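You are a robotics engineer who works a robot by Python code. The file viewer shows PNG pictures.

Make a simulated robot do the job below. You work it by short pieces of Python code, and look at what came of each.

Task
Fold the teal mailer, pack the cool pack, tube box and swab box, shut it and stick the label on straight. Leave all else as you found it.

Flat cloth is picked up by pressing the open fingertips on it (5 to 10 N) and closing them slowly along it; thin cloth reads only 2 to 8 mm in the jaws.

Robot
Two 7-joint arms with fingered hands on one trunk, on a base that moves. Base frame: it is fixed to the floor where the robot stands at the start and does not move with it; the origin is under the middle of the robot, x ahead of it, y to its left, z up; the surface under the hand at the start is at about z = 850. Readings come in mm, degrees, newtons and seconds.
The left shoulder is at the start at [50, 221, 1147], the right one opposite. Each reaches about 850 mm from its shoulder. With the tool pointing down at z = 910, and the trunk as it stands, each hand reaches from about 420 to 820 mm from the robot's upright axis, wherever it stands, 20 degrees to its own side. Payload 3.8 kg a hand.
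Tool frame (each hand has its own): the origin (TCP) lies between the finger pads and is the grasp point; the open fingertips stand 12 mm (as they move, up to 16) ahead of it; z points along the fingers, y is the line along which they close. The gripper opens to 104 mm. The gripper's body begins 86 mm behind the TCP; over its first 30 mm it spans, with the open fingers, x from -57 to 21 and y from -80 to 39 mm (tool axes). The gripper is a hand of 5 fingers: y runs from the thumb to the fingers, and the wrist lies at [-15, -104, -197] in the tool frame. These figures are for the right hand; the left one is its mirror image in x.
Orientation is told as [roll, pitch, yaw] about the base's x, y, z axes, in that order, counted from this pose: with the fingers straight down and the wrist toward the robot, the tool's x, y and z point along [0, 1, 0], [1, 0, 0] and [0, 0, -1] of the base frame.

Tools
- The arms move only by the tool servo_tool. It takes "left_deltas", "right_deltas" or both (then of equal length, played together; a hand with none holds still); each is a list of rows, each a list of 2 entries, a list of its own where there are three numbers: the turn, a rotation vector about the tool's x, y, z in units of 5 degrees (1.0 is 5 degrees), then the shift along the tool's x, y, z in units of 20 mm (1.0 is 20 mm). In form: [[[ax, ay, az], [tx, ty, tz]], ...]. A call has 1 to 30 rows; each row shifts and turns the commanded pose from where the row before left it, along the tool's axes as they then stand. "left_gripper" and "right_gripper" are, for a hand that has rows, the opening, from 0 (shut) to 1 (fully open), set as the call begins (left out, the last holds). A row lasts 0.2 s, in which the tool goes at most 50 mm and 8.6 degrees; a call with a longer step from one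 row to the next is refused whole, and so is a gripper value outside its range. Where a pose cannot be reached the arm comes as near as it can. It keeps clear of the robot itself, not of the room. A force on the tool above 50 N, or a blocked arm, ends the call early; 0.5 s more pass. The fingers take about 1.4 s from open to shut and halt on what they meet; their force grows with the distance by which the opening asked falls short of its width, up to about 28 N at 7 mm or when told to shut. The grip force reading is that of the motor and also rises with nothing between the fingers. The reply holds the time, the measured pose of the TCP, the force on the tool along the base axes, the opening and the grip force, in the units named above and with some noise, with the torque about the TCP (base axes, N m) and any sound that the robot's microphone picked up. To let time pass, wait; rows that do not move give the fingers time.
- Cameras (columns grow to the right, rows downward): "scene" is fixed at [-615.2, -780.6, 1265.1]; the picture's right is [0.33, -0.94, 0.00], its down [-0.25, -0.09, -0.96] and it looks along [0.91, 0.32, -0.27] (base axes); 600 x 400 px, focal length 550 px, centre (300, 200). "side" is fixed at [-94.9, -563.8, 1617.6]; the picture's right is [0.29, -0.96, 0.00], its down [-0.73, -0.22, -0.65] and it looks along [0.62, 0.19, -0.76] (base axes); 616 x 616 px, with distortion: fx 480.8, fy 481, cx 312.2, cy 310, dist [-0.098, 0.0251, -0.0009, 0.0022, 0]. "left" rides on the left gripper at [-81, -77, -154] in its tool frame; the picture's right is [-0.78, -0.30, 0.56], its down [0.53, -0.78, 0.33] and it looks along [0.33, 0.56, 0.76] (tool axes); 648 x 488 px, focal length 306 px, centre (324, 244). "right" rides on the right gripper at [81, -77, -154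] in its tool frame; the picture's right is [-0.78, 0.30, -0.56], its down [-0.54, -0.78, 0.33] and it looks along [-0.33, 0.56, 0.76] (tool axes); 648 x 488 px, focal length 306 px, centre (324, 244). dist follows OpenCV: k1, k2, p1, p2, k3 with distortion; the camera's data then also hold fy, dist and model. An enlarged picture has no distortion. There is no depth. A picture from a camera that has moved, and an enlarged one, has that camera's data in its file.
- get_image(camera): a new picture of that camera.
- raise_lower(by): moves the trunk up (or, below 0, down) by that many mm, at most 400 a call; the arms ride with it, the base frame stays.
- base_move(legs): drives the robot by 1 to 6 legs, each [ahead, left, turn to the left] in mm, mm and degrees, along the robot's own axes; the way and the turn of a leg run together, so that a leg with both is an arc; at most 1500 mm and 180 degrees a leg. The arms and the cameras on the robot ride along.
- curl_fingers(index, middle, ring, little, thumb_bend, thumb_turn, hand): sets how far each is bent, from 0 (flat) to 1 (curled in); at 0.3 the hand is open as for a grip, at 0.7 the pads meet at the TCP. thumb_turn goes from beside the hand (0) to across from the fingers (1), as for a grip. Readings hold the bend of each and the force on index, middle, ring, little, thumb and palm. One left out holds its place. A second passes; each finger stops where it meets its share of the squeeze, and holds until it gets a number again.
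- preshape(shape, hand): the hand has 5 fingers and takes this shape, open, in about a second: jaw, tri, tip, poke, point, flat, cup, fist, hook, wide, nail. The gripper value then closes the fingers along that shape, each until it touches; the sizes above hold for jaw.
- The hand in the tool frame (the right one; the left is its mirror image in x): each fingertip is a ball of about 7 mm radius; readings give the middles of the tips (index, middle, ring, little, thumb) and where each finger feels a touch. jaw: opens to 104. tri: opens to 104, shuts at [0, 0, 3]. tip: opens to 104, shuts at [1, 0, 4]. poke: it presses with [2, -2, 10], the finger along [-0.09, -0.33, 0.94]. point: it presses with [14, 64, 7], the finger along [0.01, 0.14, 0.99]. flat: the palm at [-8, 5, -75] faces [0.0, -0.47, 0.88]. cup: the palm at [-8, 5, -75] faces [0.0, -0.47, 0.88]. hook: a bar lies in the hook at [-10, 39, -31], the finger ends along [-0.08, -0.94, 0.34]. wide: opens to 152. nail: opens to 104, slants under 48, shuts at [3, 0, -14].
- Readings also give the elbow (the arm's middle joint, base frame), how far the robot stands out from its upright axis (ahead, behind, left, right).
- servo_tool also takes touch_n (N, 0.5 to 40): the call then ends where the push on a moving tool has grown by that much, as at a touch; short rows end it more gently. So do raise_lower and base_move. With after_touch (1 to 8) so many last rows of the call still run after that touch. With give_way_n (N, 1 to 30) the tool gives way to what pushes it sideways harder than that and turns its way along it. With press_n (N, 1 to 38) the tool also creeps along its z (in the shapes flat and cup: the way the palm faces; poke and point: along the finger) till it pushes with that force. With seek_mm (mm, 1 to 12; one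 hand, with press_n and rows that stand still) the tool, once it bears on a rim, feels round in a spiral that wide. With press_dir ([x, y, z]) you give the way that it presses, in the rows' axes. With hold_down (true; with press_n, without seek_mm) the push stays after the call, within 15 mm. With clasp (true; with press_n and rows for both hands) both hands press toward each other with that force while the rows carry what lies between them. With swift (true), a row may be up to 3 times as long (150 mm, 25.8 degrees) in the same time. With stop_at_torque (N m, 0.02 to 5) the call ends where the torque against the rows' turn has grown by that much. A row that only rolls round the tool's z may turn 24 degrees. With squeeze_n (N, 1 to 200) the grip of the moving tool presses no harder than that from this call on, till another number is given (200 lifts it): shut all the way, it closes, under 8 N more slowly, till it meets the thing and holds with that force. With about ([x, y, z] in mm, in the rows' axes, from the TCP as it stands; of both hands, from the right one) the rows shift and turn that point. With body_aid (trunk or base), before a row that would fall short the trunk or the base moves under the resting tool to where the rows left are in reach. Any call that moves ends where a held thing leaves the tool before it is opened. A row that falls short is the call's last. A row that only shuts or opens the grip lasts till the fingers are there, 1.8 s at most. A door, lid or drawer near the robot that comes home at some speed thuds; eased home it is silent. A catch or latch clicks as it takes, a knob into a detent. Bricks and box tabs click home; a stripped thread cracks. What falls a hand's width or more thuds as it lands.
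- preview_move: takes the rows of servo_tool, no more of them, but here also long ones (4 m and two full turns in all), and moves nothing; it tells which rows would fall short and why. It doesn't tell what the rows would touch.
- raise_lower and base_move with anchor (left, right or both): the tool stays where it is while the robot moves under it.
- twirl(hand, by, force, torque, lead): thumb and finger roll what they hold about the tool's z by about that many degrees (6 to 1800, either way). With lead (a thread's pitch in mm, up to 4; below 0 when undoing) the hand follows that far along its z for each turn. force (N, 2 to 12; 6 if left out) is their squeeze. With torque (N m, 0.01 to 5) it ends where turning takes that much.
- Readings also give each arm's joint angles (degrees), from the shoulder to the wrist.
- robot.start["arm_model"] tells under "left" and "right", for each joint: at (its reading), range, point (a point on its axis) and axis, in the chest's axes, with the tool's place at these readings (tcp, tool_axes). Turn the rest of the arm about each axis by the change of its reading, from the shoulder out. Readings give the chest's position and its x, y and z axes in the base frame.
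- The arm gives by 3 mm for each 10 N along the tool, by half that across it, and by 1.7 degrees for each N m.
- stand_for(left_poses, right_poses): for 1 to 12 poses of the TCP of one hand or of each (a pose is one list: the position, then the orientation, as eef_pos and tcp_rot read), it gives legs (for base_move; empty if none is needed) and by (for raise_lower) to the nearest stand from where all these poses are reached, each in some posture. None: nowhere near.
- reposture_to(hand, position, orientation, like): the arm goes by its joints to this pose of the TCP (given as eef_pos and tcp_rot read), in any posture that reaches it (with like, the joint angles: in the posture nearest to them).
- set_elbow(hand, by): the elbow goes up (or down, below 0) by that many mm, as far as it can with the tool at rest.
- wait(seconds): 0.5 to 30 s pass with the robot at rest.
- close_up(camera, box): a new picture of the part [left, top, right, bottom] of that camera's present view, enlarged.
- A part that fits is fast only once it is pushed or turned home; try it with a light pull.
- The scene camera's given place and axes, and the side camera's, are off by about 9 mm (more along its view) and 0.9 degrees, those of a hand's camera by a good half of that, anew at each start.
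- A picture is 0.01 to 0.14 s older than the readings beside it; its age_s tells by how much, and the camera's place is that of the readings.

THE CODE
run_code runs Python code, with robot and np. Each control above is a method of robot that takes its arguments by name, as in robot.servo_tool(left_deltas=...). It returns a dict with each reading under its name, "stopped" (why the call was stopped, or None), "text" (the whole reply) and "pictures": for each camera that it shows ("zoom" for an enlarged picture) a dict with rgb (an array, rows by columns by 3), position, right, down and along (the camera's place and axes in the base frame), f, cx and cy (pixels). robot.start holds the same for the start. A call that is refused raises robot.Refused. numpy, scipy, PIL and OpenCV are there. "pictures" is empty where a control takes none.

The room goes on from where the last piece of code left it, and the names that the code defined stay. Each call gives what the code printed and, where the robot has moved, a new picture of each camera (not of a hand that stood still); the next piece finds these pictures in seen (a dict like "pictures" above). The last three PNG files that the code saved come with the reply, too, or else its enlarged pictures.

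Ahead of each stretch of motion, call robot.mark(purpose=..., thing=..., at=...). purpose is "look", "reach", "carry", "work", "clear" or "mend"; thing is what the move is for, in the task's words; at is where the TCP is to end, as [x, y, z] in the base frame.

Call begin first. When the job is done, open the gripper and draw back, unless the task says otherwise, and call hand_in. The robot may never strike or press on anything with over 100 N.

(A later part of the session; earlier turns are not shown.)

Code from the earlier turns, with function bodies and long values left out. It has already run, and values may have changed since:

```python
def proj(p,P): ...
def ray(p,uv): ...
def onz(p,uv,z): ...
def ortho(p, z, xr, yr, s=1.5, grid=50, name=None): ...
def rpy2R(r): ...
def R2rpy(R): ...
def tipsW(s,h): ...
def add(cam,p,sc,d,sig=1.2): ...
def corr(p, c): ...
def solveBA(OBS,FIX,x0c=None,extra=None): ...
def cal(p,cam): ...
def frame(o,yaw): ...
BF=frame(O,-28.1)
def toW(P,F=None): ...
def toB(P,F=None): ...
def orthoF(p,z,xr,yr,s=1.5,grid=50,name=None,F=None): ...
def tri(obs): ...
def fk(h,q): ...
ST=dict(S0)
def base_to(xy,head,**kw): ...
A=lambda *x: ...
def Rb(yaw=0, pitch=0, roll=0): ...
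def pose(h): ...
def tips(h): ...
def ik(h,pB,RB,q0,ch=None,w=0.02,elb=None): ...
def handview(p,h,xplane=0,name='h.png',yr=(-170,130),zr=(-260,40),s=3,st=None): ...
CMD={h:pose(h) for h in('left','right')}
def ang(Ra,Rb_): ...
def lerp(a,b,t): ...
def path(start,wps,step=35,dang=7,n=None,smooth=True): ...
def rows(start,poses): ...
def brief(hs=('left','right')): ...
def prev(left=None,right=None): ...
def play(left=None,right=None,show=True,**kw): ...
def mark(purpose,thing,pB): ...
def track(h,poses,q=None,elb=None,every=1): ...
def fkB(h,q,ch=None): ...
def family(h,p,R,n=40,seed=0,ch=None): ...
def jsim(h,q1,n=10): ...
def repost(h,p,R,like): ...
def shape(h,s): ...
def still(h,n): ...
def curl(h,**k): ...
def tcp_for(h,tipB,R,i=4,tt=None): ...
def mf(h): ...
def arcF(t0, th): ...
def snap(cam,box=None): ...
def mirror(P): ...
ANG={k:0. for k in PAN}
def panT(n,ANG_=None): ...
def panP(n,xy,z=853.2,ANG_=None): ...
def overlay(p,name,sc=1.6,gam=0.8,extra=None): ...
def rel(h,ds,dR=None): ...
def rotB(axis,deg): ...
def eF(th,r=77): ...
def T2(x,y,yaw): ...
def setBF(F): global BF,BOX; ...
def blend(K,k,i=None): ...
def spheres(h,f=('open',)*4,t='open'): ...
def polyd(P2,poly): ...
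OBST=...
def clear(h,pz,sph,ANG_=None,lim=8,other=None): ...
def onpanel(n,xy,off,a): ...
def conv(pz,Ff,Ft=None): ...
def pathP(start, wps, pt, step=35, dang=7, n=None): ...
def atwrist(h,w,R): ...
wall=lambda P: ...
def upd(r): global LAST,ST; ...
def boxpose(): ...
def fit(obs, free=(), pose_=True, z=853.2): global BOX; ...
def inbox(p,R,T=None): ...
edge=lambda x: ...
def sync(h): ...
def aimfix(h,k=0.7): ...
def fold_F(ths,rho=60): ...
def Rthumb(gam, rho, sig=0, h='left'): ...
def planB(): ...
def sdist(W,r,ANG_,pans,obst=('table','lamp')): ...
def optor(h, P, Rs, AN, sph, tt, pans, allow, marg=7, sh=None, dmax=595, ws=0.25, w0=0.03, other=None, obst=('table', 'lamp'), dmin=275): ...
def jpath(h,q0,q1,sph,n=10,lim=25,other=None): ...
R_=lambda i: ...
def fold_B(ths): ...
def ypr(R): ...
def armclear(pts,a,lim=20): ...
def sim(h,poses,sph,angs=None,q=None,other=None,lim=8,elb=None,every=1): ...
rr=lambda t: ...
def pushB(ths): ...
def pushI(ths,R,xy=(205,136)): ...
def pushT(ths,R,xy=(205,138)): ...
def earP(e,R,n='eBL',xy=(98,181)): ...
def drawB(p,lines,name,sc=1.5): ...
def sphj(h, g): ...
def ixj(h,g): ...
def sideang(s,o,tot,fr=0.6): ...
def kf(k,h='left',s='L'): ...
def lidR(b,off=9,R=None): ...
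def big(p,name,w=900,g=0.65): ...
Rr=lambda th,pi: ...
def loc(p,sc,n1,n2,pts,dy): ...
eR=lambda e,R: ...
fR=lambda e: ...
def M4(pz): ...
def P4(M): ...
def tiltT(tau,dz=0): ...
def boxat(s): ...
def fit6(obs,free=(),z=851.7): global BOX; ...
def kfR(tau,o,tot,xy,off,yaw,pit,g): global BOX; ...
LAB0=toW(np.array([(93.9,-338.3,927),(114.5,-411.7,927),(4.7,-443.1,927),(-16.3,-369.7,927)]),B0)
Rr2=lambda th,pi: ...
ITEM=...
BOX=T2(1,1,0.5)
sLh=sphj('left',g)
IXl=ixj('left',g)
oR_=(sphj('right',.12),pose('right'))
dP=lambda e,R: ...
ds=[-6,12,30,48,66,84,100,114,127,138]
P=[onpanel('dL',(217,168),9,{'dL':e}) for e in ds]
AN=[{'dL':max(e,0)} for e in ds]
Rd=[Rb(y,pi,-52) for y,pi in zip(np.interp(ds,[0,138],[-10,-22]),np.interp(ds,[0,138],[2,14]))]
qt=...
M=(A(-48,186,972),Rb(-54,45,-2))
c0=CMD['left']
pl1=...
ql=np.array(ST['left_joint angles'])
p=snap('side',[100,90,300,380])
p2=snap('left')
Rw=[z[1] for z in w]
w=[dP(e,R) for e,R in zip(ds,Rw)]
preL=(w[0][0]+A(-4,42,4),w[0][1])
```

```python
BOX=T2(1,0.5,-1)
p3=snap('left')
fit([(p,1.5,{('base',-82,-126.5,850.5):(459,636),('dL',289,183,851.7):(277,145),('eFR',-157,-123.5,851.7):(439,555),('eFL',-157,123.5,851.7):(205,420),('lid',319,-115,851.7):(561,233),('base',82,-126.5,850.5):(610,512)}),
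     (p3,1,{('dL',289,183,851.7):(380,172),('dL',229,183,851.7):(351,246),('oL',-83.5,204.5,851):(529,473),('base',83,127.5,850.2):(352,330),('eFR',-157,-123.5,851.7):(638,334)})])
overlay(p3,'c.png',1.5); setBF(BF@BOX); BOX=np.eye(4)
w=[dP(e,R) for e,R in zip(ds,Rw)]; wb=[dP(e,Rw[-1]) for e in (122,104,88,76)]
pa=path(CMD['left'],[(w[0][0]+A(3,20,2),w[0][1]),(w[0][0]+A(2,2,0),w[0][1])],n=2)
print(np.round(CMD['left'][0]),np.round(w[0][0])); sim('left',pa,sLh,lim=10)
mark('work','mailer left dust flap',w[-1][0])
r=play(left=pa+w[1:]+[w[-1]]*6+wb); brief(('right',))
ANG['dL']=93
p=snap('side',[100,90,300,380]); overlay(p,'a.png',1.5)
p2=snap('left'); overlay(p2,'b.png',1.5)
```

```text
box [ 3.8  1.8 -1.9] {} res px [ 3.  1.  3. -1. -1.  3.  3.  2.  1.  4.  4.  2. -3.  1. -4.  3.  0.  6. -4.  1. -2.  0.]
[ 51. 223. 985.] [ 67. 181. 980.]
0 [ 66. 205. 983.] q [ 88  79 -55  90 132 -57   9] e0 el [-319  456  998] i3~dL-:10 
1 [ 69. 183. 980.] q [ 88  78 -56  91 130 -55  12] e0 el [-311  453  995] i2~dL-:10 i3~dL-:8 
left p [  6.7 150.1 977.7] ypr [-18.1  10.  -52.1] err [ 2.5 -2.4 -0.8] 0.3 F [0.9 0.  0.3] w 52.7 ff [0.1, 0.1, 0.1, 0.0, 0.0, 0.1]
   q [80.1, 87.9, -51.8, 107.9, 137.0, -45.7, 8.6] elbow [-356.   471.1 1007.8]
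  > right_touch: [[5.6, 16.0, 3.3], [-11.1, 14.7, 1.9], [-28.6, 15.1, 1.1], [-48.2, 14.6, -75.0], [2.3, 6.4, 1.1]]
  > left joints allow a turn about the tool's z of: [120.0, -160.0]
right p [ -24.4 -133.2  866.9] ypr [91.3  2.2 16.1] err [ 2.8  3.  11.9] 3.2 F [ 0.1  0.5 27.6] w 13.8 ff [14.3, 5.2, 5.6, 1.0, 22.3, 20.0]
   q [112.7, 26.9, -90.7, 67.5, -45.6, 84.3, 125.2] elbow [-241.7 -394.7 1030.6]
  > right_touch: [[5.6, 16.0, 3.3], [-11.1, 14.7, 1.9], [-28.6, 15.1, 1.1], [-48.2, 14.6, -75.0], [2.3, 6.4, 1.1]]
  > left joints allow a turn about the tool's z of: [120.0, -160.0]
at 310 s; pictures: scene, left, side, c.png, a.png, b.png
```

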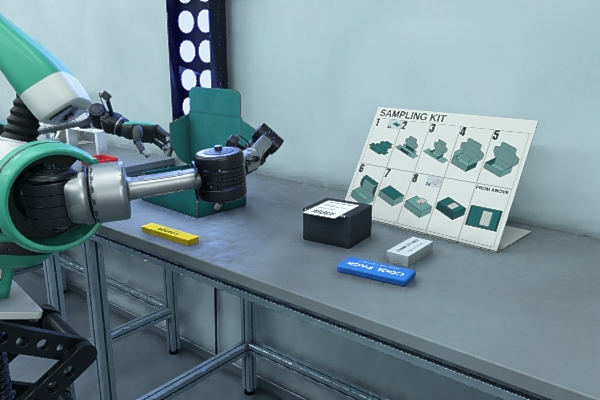

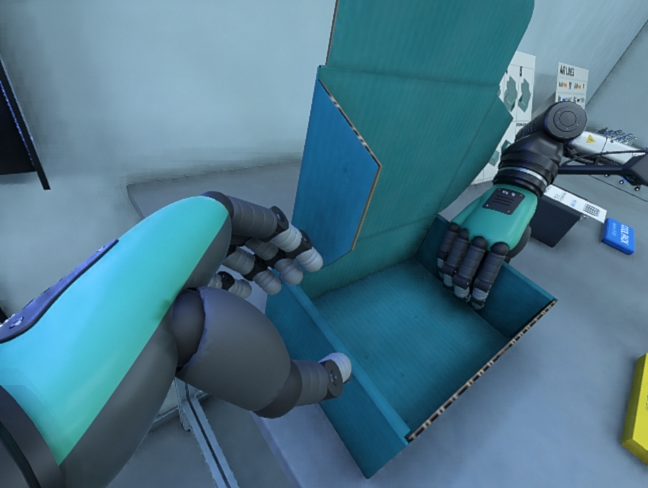

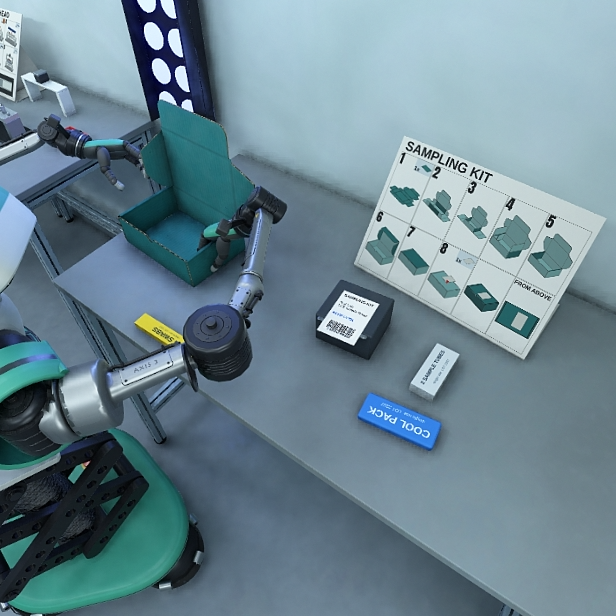

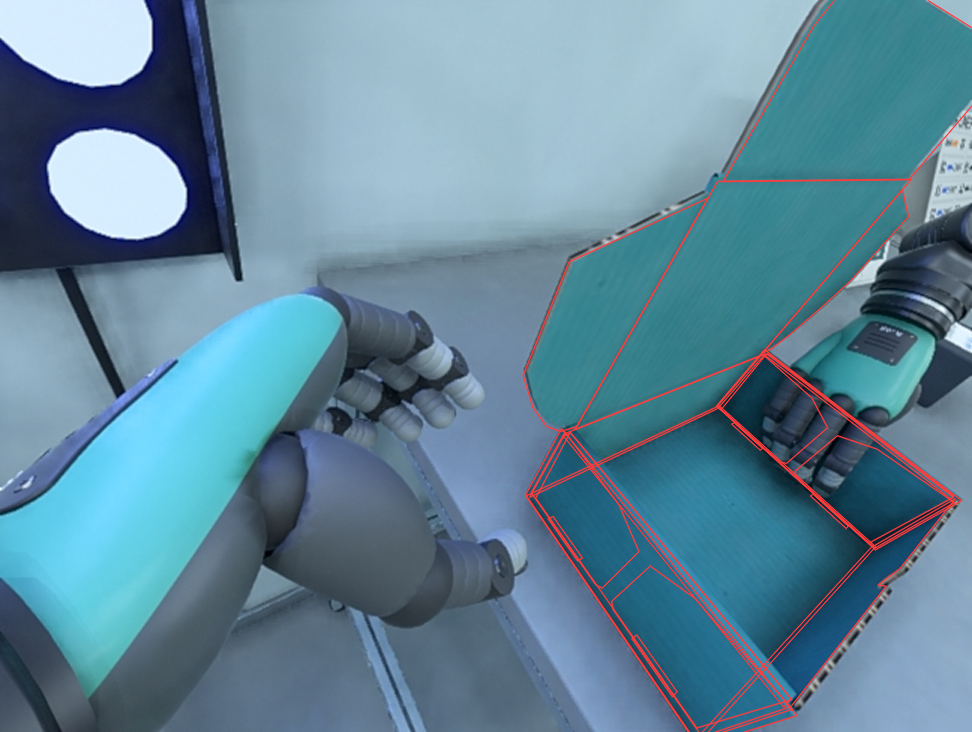

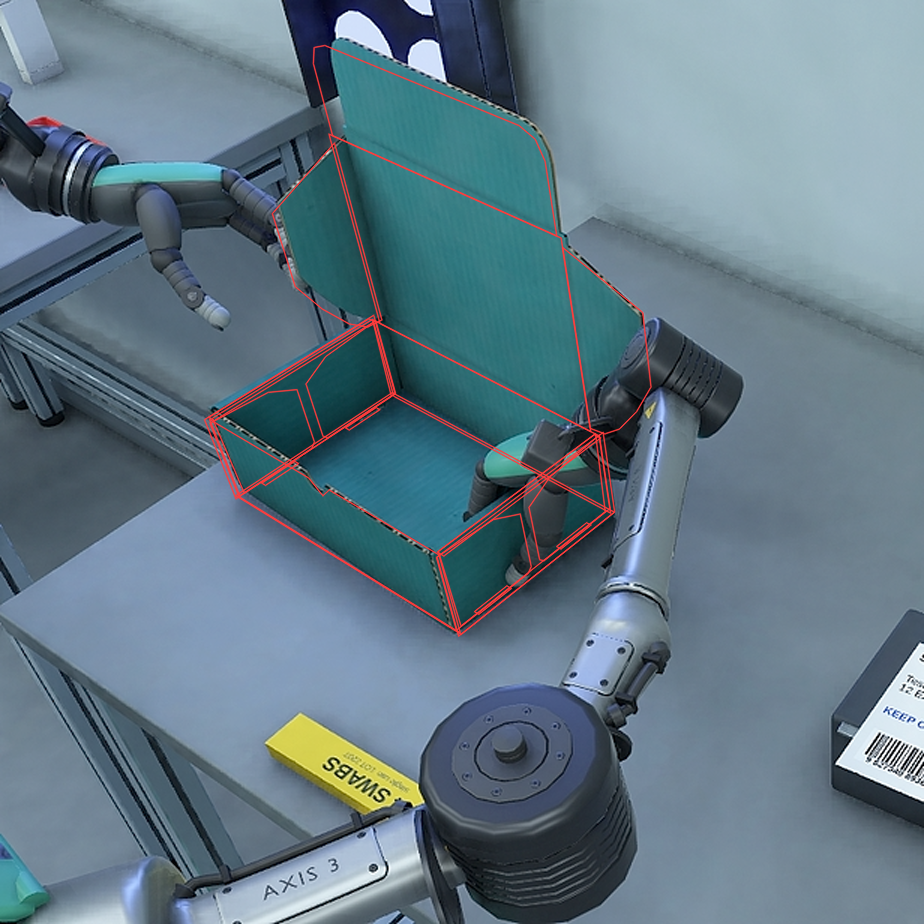

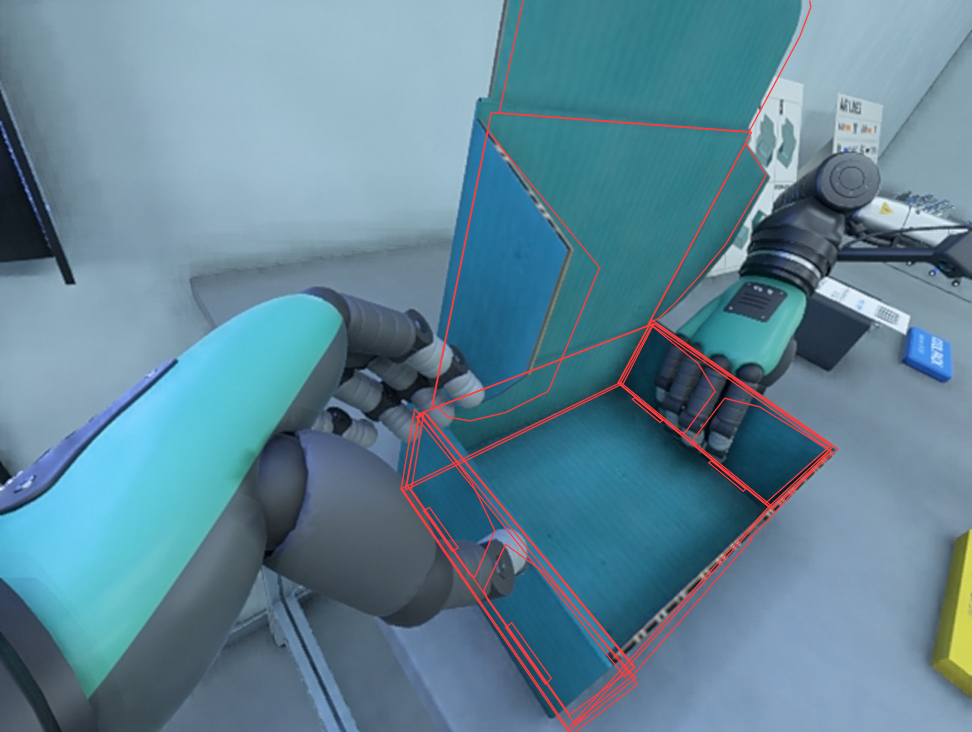

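```python
BOX=T2(1,0.5,-1)
fit6([(p,1.5,{('base',-82,-126.5,850.5):(455,633),('dL',289,183):(278,207),('eFR',-157,-123.5):(434,553),('eFL',-157,123.5):(211,410),('lid',319,-115):(564,233),('base',82,-126.5,850.5):(611,512),('lid',319,115):(338,128),('base',-82,126.5,850.5):(238,490)}),
     (p2,1.5,{('dL',289,183):(571,247),('dL',229,183):(531,373),('dL',312,115):(481,120),('oL',-83.5,204.5):(610,662),('base',-83,127.5,850.2):(551,716),('eFR',-157,-123.5):(833,449),('dR',289,-183):(768,177)})],free=('dL','lid'))
overlay(p2,'b.png',1.5)
```

```text
ZYX [-2.4  0.5  0.1] left edge [  9.9 128.6 853.    1. ] {'dL': np.float64(90.9), 'lid': np.float64(0.7)} res [ 1. -2.  0. -4. -1. -1.  4. -1.  1.  3.  5.  3.  5. -2.  4. -5.  4.  4. -3.  3. -3. -3.  2.  2. -1.  5. -0.  0.  2. -4.]
at 310 s; pictures: b.png
```

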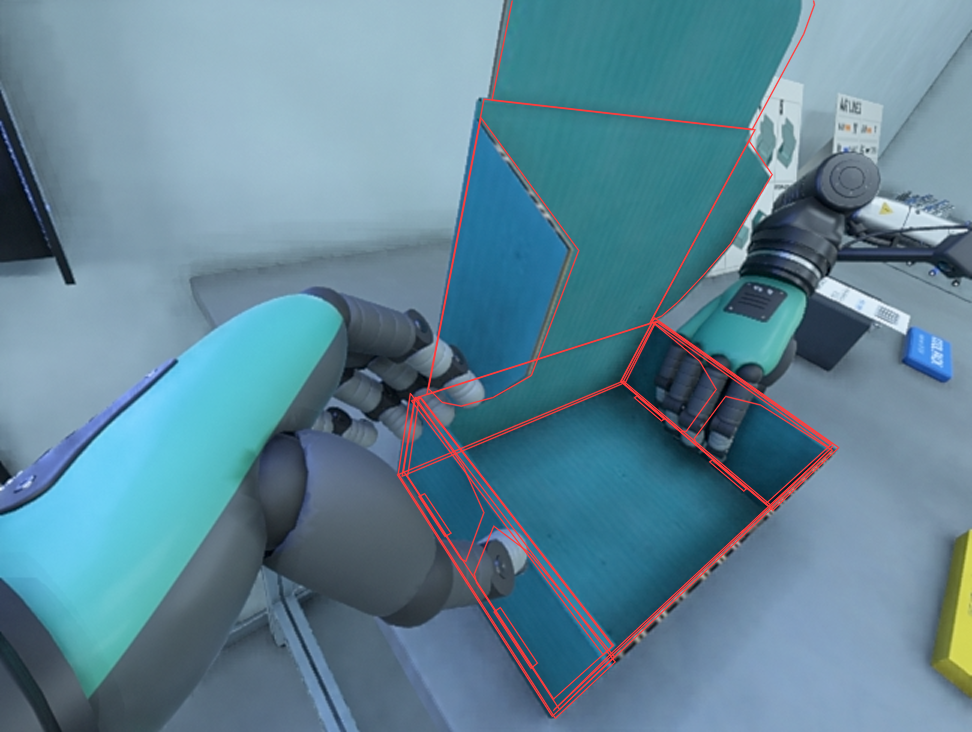

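```python
BOX=T2(BOX[0,3]+BOX[0,2]*852,BOX[1,3]+BOX[1,2]*852,-2.4); print(BOX[:2,3]); setBF(BF@BOX); BOX=np.eye(4); ANG['lid']=0.5
Rc=CMD['left'][1]; co=A(-2.5,2,0.5)
w=[(dP(e,Rc)[0]+co,Rc) for e in (88,106,122,134,141)]; wb=[(dP(e,Rc)[0]+co,Rc) for e in (126,108,92,80)]
r=play(left=w+[w[-1]]*7+wb)
ANG['dL']=96
p2=snap('left'); overlay(p2,'b.png',1.5)
```

```text
[4.6 0.7]
left p [  0.7 151.2 977.9] ypr [-15.6  10.  -52.3] err [ 1.5  1.3 -0.7] 0.3 F [-0.5 -0.4  0.5] w 52.0 ff [0.0, 0.1, 0.0, 0.1, 0.0, 0.0]
   q [80.4, 86.6, -52.3, 106.4, 136.4, -46.1, 8.4] elbow [-374.6  454.8 1009.2]
  > right_touch: [[6.2, 17.4, 2.8], [-10.7, 14.5, 2.5], [-28.7, 14.8, 2.9], [-47.8, 14.1, -74.0], [2.2, 6.9, 1.9]]
  > left joints allow a turn about the tool's z of: [110.0, -150.0]
at 313 s; pictures: scene, left, side, b.png
```

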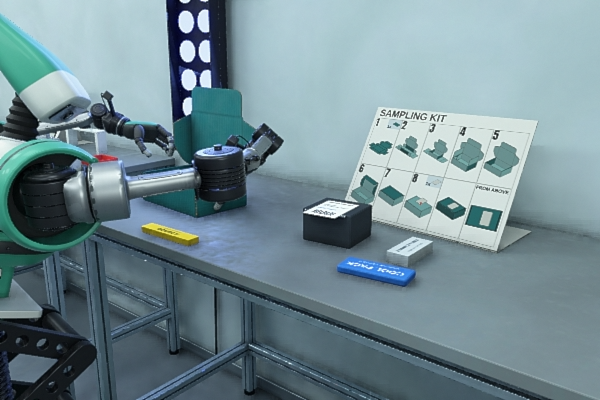

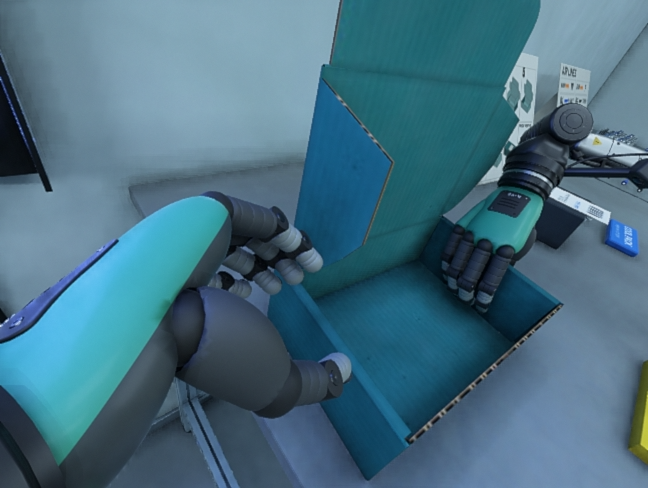

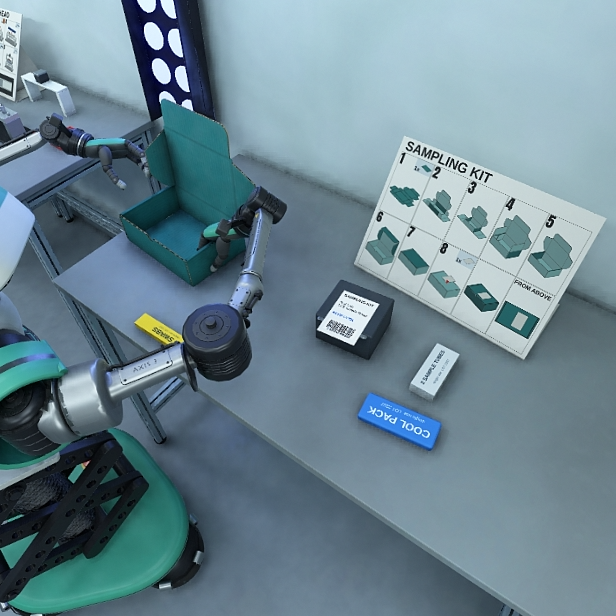

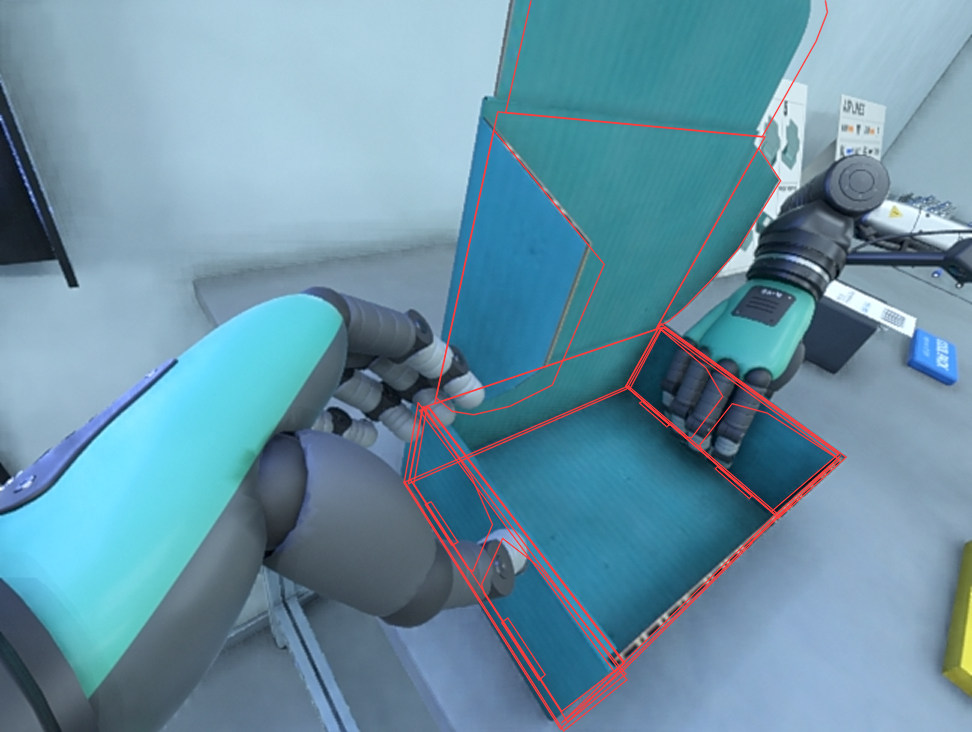

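```python
ANG['dL']=97
def item(k):
    b=toB(ITEM[k]); c=b.mean(0); e1=(b[1]-b[0]+b[2]-b[3])/2; e2=(b[0]-b[3]+b[1]-b[2])/2
    L,W=(e1,e2) if np.linalg.norm(e1)>np.linalg.norm(e2) else (e2,e1)
    return c,np.degrees(np.arctan2(L[1],L[0])),np.linalg.norm(L),np.linalg.norm(W)
for k in ITEM: print(k,item(k))
for k,zt in(('cool',868),('tube',875)): OBST[k]=(ITEM[k].copy(),850,zt)
c,a,_,_=item('cool'); Rg=Rb(a+90,0,8)
gC=(A(c[0],c[1],865)+Rg@A(4,0,0),Rg); aC=(gC[0]+A(0,0,75),Rg)
qc,e,pts=ik('right',aC[0],aC[1],np.array([110,70,-90,90,100,-55,30.]),elb=1080); print(np.round(qc),e,np.round(pts[3]),np.round(pts[5]))
sR7=sphj('right',.75)
for M in ((A(-35,-150,965),Rb(85,15,0)),(A(-70,-270,975),Rb(55,35,0)),(A(-85,-400,975),Rb(25,40,0))):
    pr=path(pose('right'),[(A(-27,-126,915),Rb(92,3,5)),(A(-32,-135,958),Rb(88,10,0)),M],step=40)
    qr=sim('right',pr,sR7,lim=3,every=4)
    jpath('right',qr,qc,sR7,n=8,lim=40)
```

```text
cool (array([ -78.3, -661.4,  868. ]), np.float64(-78.01405750188087), np.float64(137.51416290695315), np.float64(54.40978772243101))
tube (array([  50.8, -658. ,  875. ]), np.float64(4.1765330532633955), np.float64(111.69355397694179), np.float64(47.49578928705153))
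swab (array([-214.4, -194.3,  866. ]), np.float64(95.20296478679786), np.float64(159.99032001968132), np.float64(31.466847633660393))
[ 155.   77. -129.   60.  122.  -76.  -35.] 0.04011284524180275 [-449. -555. 1065.] [-173. -720. 1134.]
0 [ -25. -129.  895.] q [115  31 -89  76 -48  79 128] e0 el [-245 -422 1046]  
3 [ -35. -150.  965.] q [117  47 -83  91 -46  66 131] e0 el [-297 -484 1050]  
0.0 tcp [ -35. -150.  965.] wrist [ -33. -303. 1128.] elbow [-297. -484. 1050.] i3~bR-:38 m3~bR-:37 i3~iR-:39 m3~iR-:38
0.1 tcp [  26. -156. 1042.] wrist [ -27. -352. 1136.] elbow [-314. -496. 1062.] m2~lid+:39 m3~lid+:31 r2~lid+:28 r3~lid+:18 l2~lid+:37 l3~lid+:21 m3~tuck+:37 r2~tuck+:30 r3~tuck+:23 l2~tuck+:38 l3~tuck+:25 m2~dR+:37 m3~dR+:31 r2~dR+:25 r3~dR+:16 l2~dR+:30 l3~dR+:15
0.2 tcp [ 100. -223. 1119.] wrist [ -28. -405. 1144.] elbow [-332. -508. 1072.] 
0.4 tcp [ 158. -349. 1164.] wrist [ -36. -460. 1151.] elbow [-352. -518. 1078.] 
0.5 tcp [ 171. -498. 1157.] wrist [ -51. -516. 1156.] elbow [-372. -528. 1082.] t2~card:42
0.6 tcp [ 136. -623. 1102.] wrist [ -74. -572. 1158.] elbow [-392. -536. 1082.] i3~card:25
0.8 tcp [  68. -689. 1026.] wrist [-102. -625. 1156.] elbow [-412. -544. 1079.] 
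0.9 tcp [  -9. -692.  964.] wrist [-136. -675. 1148.] elbow [-431. -550. 1073.] 
1.0 tcp [ -79. -658.  941.] wrist [-173. -720. 1134.] elbow [-449. -555. 1065.] 
0 [ -26. -129.  896.] q [115  31 -89  76 -48  79 128] e0 el [-245 -423 1047]  
4 [ -44. -179.  964.] q [116  57 -83 101 -47  59 135] e0 el [-336 -516 1042]  
8 [ -70. -270.  975.] q [111  86 -82 118 -40  39 133] e0 el [-472 -563 1019]  
0.0 tcp [ -70. -270.  975.] wrist [-172. -441. 1077.] elbow [-472. -563. 1019.] 
0.1 tcp [  -3. -314. 1041.] wrist [-155. -474. 1080.] elbow [-467. -562. 1022.] 
0.2 tcp [  55. -403. 1082.] wrist [-142. -508. 1083.] elbow [-462. -561. 1025.] 
0.4 tcp [  88. -513. 1085.] wrist [-134. -543. 1088.] elbow [-458. -561. 1030.] 
0.5 tcp [  86. -614. 1051.] wrist [-130. -579. 1093.] elbow [-454. -560. 1036.] 
0.6 tcp [  55. -680.  998.] wrist [-132. -615. 1101.] elbow [-451. -559. 1042.] 
0.8 tcp [   9. -702.  950.] wrist [-139. -651. 1110.] elbow [-449. -558. 1049.] 
0.9 tcp [ -38. -688.  929.] wrist [-153. -686. 1121.] elbow [-448. -556. 1057.] 
1.0 tcp [ -79. -658.  941.] wrist [-173. -720. 1134.] elbow [-449. -555. 1065.] 
0 [ -26. -129.  896.] q [115  31 -89  76 -48  79 128] e0 el [-245 -423 1047]  
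4 [ -42. -187.  961.] q [118  57 -84 101 -50  60 137] e0 el [-339 -517 1047]  
8 [ -64. -294.  968.] q [117  86 -85 119 -54  42 145] e0 el [-474 -563 1022]  
12 [ -85. -400.  975.] q [115 109 -87 128 -58  25 152] e0 el [-588 -548 1006]  
0.0 tcp [ -85. -400.  975.] wrist [-266. -501. 1059.] elbow [-588. -548. 1006.] 
0.1 tcp [ -38. -448. 1031.] wrist [-243. -533. 1058.] elbow [-567. -554. 1002.] 
0.2 tcp [  -1. -531. 1062.] wrist [-222. -563. 1057.] elbow [-547. -558. 1001.] 
0.4 tcp [  18. -624. 1053.] wrist [-203. -591. 1059.] elbow [-526. -562. 1004.] 
0.5 tcp [  15. -699. 1011.] wrist [-187. -618. 1064.] elbow [-507. -563. 1010.] 
0.6 tcp [  -6. -735.  957.] wrist [-174. -645. 1073.] elbow [-489. -563. 1020.] 
0.8 tcp [ -34. -730.  918.] wrist [-167. -671. 1087.] elbow [-473. -562. 1032.] t2~cool:30
0.9 tcp [ -60. -699.  911.] wrist [-166. -696. 1107.] elbow [-459. -559. 1047.] t2~cool:33 i3~tube:30
1.0 tcp [ -79. -658.  941.] wrist [-173. -720. 1134.] elbow [-449. -555. 1065.]
at 313 s; pictures: none, as the robot has not moved
```

```python
c0=CMD['right']; M=(A(-70,-270,978),Rb(55,35,0))
pr=[(c0[0]+A(0,3,10),c0[1])]+path((c0[0]+A(0,3,10),c0[1]),[(A(-27,-127,890),lerp(c0,(0,Rb(92,0,0)),0.5)[1]),(A(-28,-127,922),Rb(92,3,2)),(A(-33,-137,960),Rb(88,10,0)),M],step=34)
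mark('reach','cool pack',gC[0])
r=play(right=pr,right_gripper=0.74)
qr=np.array(ST['right_joint angles']); jpath('right',qr,qc,sR7,n=10,lim=40)
p=snap('side',[100,90,300,380]); overlay(p,'a.png',1.5)
```

```text
right p [ -68.8 -269.5  974.2] ypr [55.  34.8 -0. ] err [ 1.2  0.5 -3.8] 0.2 F [-0.5  0.6 -0.1] w 77.7 ff [0.1, 0.1, 0.0, 0.1, 0.0, 0.0]
   q [108.3, 85.5, -78.8, 118.4, -40.6, 39.0, 134.0] elbow [-469.1 -563.4 1017.6]
  > right joints allow a turn about the tool's z of: [20.0, -330.0]
0.0 tcp [ -68. -269.  974.] wrist [-170. -440. 1076.] elbow [-469. -563. 1016.] 
0.1 tcp [ -15. -300. 1028.] wrist [-156. -466. 1078.] elbow [-465. -563. 1018.] 
0.2 tcp [  36. -361. 1069.] wrist [-144. -493. 1080.] elbow [-461. -563. 1021.] 
0.3 tcp [  74. -444. 1087.] wrist [-136. -521. 1083.] elbow [-457. -562. 1025.] 
0.4 tcp [  93. -533. 1079.] wrist [-130. -549. 1087.] elbow [-454. -561. 1029.] 
0.5 tcp [  90. -613. 1049.] wrist [-127. -578. 1091.] elbow [-451. -561. 1033.] 
0.6 tcp [  67. -670. 1006.] wrist [-128. -607. 1097.] elbow [-449. -560. 1038.] 
0.7 tcp [  32. -698.  965.] wrist [-133. -636. 1103.] elbow [-447. -559. 1044.] 
0.8 tcp [  -8. -700.  935.] wrist [-141. -665. 1111.] elbow [-446. -558. 1050.] 
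0.9 tcp [ -45. -683.  925.] wrist [-153. -694. 1121.] elbow [-446. -557. 1056.] i3~tube:41
1.0 tcp [ -77. -658.  938.] wrist [-170. -721. 1131.] elbow [-447. -556. 1063.]
at 316 s; pictures: scene, right, side, a.png
```

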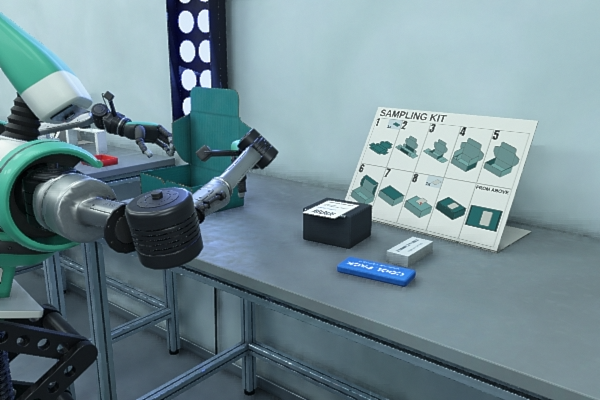

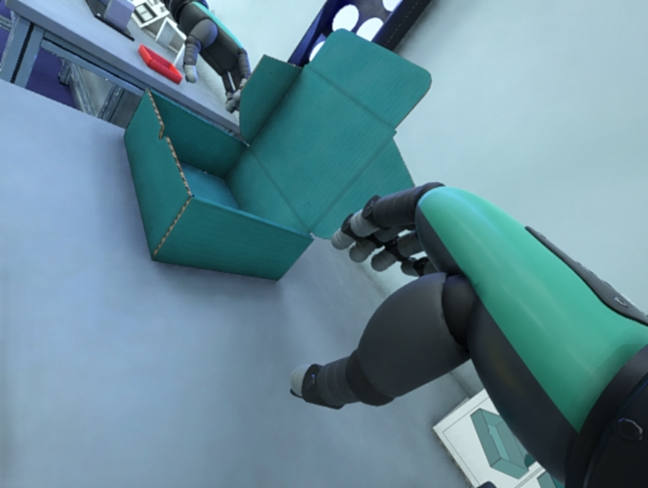

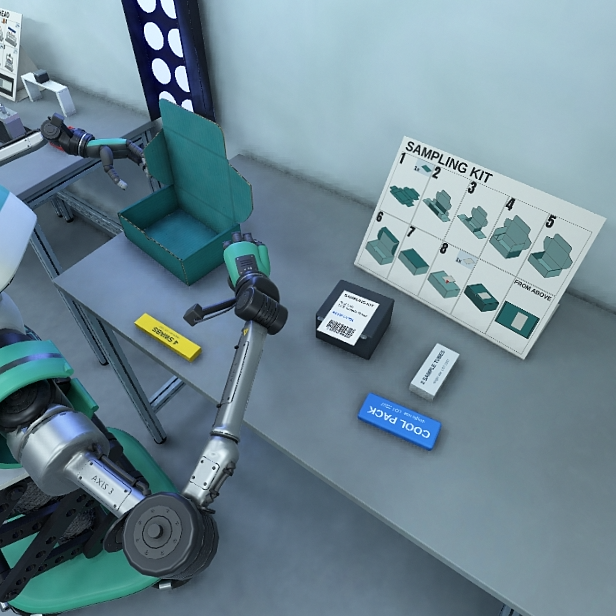

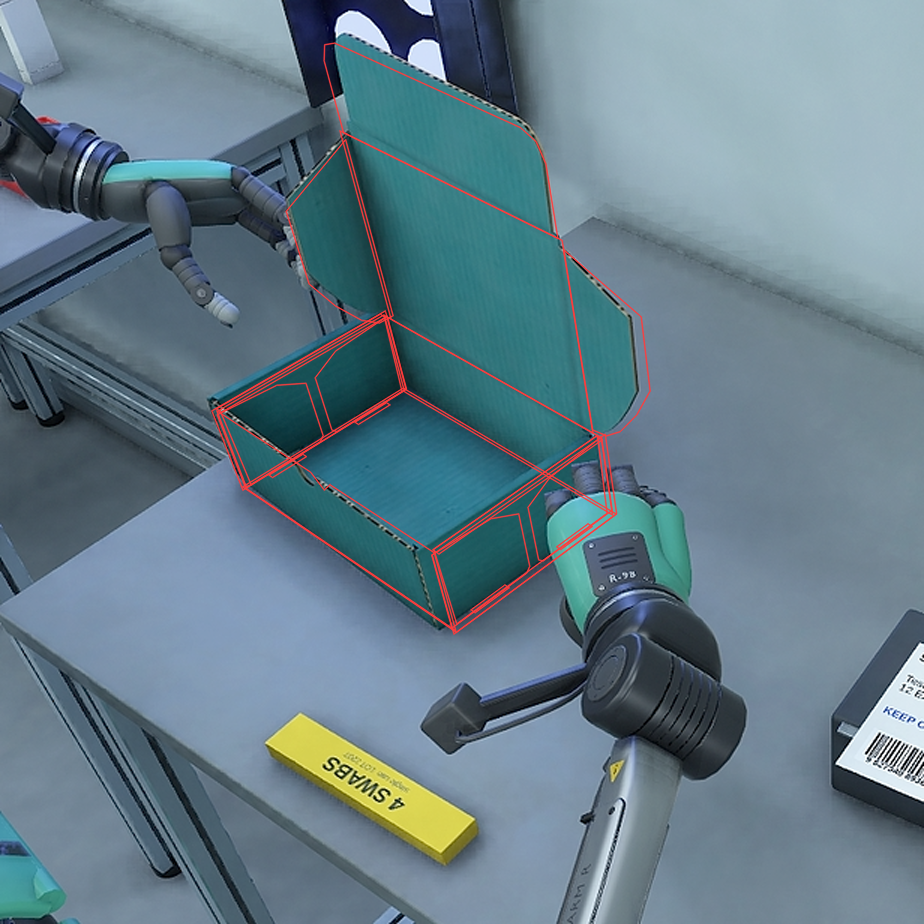

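```python
p2=snap('right')
BOX=T2(-5,3,-1)
fit6([(p,1.5,{('base',-82,-126.5,850.5):(440,629),('dL',289,183):(290,203),('eFR',-157,-123.5):(415,549),('eFL',-157,123.5):(213,403),('dR',289,-183):(631,317),('dR',229,-183):(637,388),('base',-82,126.5,850.5):(241,483),('lid',319,115):(346,123),('base',80,118.5,853):(402,388)}),
     (p2,1,{('base',-83,-127.5,850.2):(152,260),('base',83,-127.5,850.2):(278,280),('base',-83,127.5,850.2):(124,137),('oR',-83.5,-204.5):(191,197),('oR',83.5,-204.5):(313,238),('eFL',-157,123.5):(147,91),('dL',289,183):(263,55),('lid',319,-115):(396,131)})],free=('dL','lid'))
overlay(p,'a.png',1.5)
r=repost('right',aC[0],aC[1],qc); sync('right'); brief(('right',))
ex=[toB(v) for v in ITEM.values()]+[toB(LAB0)]
p3=snap('right'); overlay(p3,'b.png',1.5,extra=ex)
```

```text
ZYX [-2.2  0.2 -0.1] left edge [  5.  138.9 848.6   1. ] {'dL': np.float64(101.0), 'lid': np.float64(-0.8)} res [-1.  1. -1. -1. -1.  1. -2.  1. -1. -3.  1.  1. -3. -3. -2.  0.  4.  0.  0.  2.  1.  2. -1.  1.  1.  0.  1.  1.  1.  1.  2.  2. -1.  2.]
right p [ -78.  -657.4  938.4] ypr [12.2 -0.1  8. ] err [0. 0. 0.] 0.0 F [-0.3 -0.  -2.5] w 77.6 ff [0.0, 0.0, 0.0, 0.0, 0.0, 0.1]
   q [145.1, 78.6, -114.1, 60.7, 117.6, -78.2, -34.2] elbow [-449.1 -557.6 1050.7]
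at 320 s; pictures: scene, right, side, a.png, b.png
```

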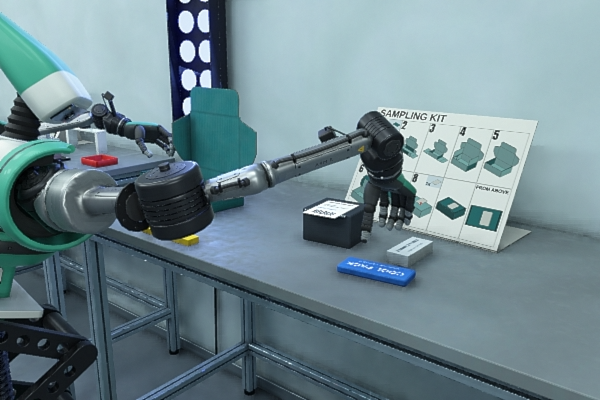

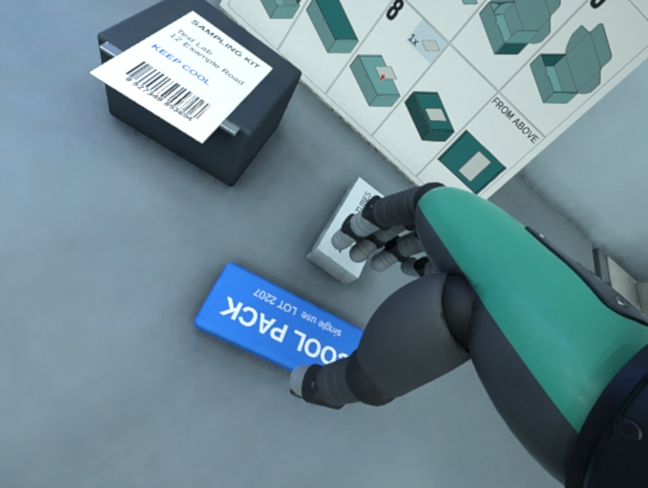

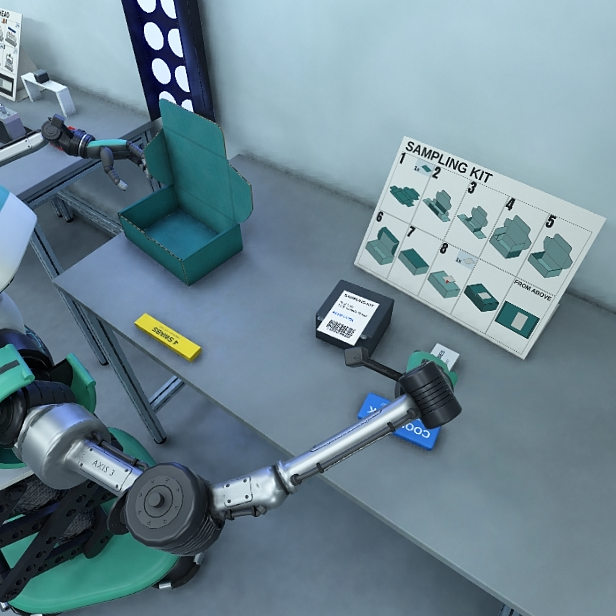

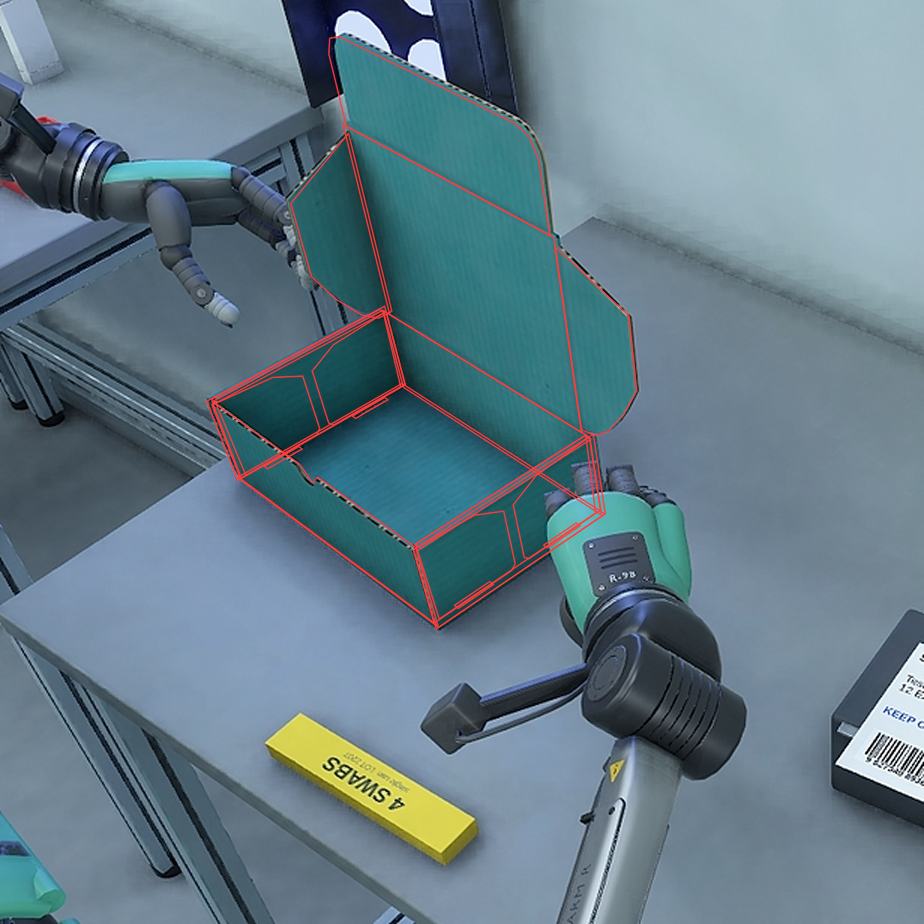

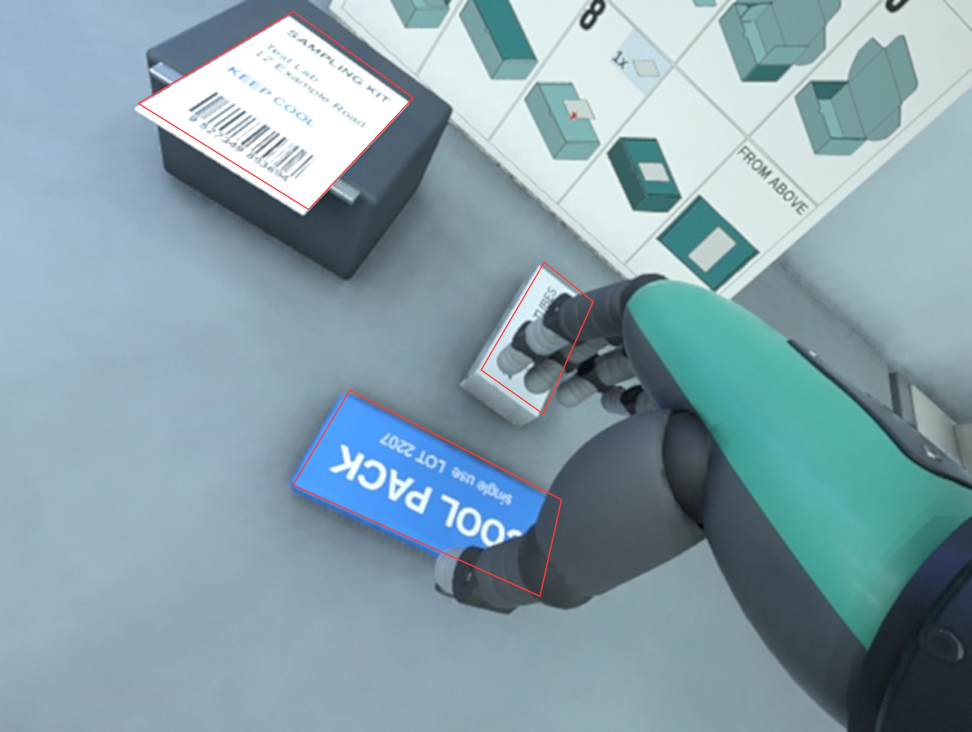

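```python
pLab1=snap('right',[70,0,310,180])
e=BOX@[0,0,852,1]; setBF(BF@T2(e[0],e[1],-2.2)); BOX=np.eye(4); ANG['lid']=-0.5; ANG['dL']=100
c,a,_,_=item('cool'); Rg=Rb(a+90,0,8)
gC=(A(c[0]-1,c[1],865.5)+Rg@A(4,0,0),Rg)
pr=path(CMD['right'],[(gC[0]+A(0,0,22),Rg)],n=2)+[(gC[0]+A(0,0,8),Rg),gC]
r=play(right=pr); print(tips('right'))
r=play(right=[gC],right_gripper=0.0,squeeze_n=16); print(tips('right'))
big(snap('right'),'a.png',900,0.9)
Rp_=Rb(0,0,8); pC=(A(5,0,869)+Rp_@A(4,0,0),Rp_)
wp=[(gC[0]+A(0,4,45),Rg),(gC[0]+A(-5,60,98),Rg),(A(-55,-300,972),Rb(6,0,8)),(A(-22,-70,970),Rp_),(pC[0]+A(-2,-8,88),Rp_),(pC[0]+A(0,0,55),Rp_),(pC[0]+A(0,0,10),Rp_)]
pr=path(CMD['right'],wp,step=42)
sim('right',pr+[pC],sphj('right',.5),other=(sLh,pose('left')),lim=15,every=2)
```

```text
right p [ -56.7 -672.   868.1] ypr [13.9  0.1  7.9] err [-2.1 -0.9  2. ] 0.3 F [-0.3  0.9  0.3] w 77.6 ff [0.0, 0.1, 0.0, 0.1, 0.0, 0.1]
   q [137.8, 83.6, -115.6, 66.4, 119.3, -69.0, -36.7] elbow [-442.6 -590.1 1031.9]
  > right joints allow a turn about the tool's z of: [160.0, -40.0]
[[ -13.3 -654.4  864.8]
 [ -10.5 -670.8  862.8]
 [  -5.6 -687.9  863.7]
 [   0.2 -704.   875.6]
 [-101.4 -682.2  865.3]]
right p [ -56.6 -671.8  868. ] ypr [13.9  0.1  7.9] err [-2.1 -0.8  1.9] 0.3 F [-0.1 -0.4  0.4] w 51.8 ff [2.3, 1.6, 1.0, 0.0, 5.1, 0.0]
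   q [137.8, 83.5, -115.6, 66.4, 119.3, -69.0, -36.7] elbow [-442.6 -590.1 1031.9]
  > left_mean force: [0.04, 0.07, -0.3]
  > right_mean force: [-0.02, 0.0, -0.09]
  > right_touch: [[5.6, 27.3, 4.0], [-10.7, 26.2, 3.6], [-27.1, 26.3, 0.3], -, [0.3, -29.4, 2.6]]
  > right joints allow a turn about the tool's z of: [160.0, -40.0]
[[ -27.3 -658.1  865.6]
 [ -22.8 -674.9  862.8]
 [ -18.5 -689.8  864.3]
 [ -17.2 -707.8  874.2]
 [ -90.3 -679.8  864.6]]
0 [ -55. -667.  907.] q [ 141   82 -114   65  117  -74  -34] e0 el [-435 -589 1040]  
2 [ -60. -611.  964.] q [ 148   84 -110   77  111  -79  -21] e0 el [-447 -591 1043]  
4 [ -58. -529.  966.] q [ 149   86 -109   95  105  -75   -3] e0 el [-457 -592 1036]  
6 [ -57. -448.  968.] q [ 150   84 -109  108  101  -72   14] e0 el [-449 -591 1044]  
8 [ -56. -366.  970.] q [ 150   77 -109  116   96  -70   31] e0 el [-424 -584 1066]  
10 [ -53. -285.  972.] q [ 150   66 -109  120   93  -68   49] e0 el [-383 -563 1101]  
12 [ -41. -204.  971.] q [ 148   51 -108  117   90  -66   64] e0 el [-332 -520 1139]  
14 [ -30. -123.  970.] q [ 147   35 -106  111   89  -66   76] e0 el [-287 -459 1167]  
16 [-12. -44. 965.] q [ 145   19 -105   99   89  -67   82] e0 el [-253 -386 1177]  
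18 [  5.   4. 920.] q [ 140   10 -107   92   85  -64   86] e0 el [-230 -337 1160]  
20 [  5.   4. 870.] q [ 136    9 -111   94   79  -60   91] e0 el [-220 -334 1142] i3~base+:7 m3~base+:4 r3~base+:6 t2~base+:6 m3~table:7
at 324 s; pictures: scene, right, side, a.png
```

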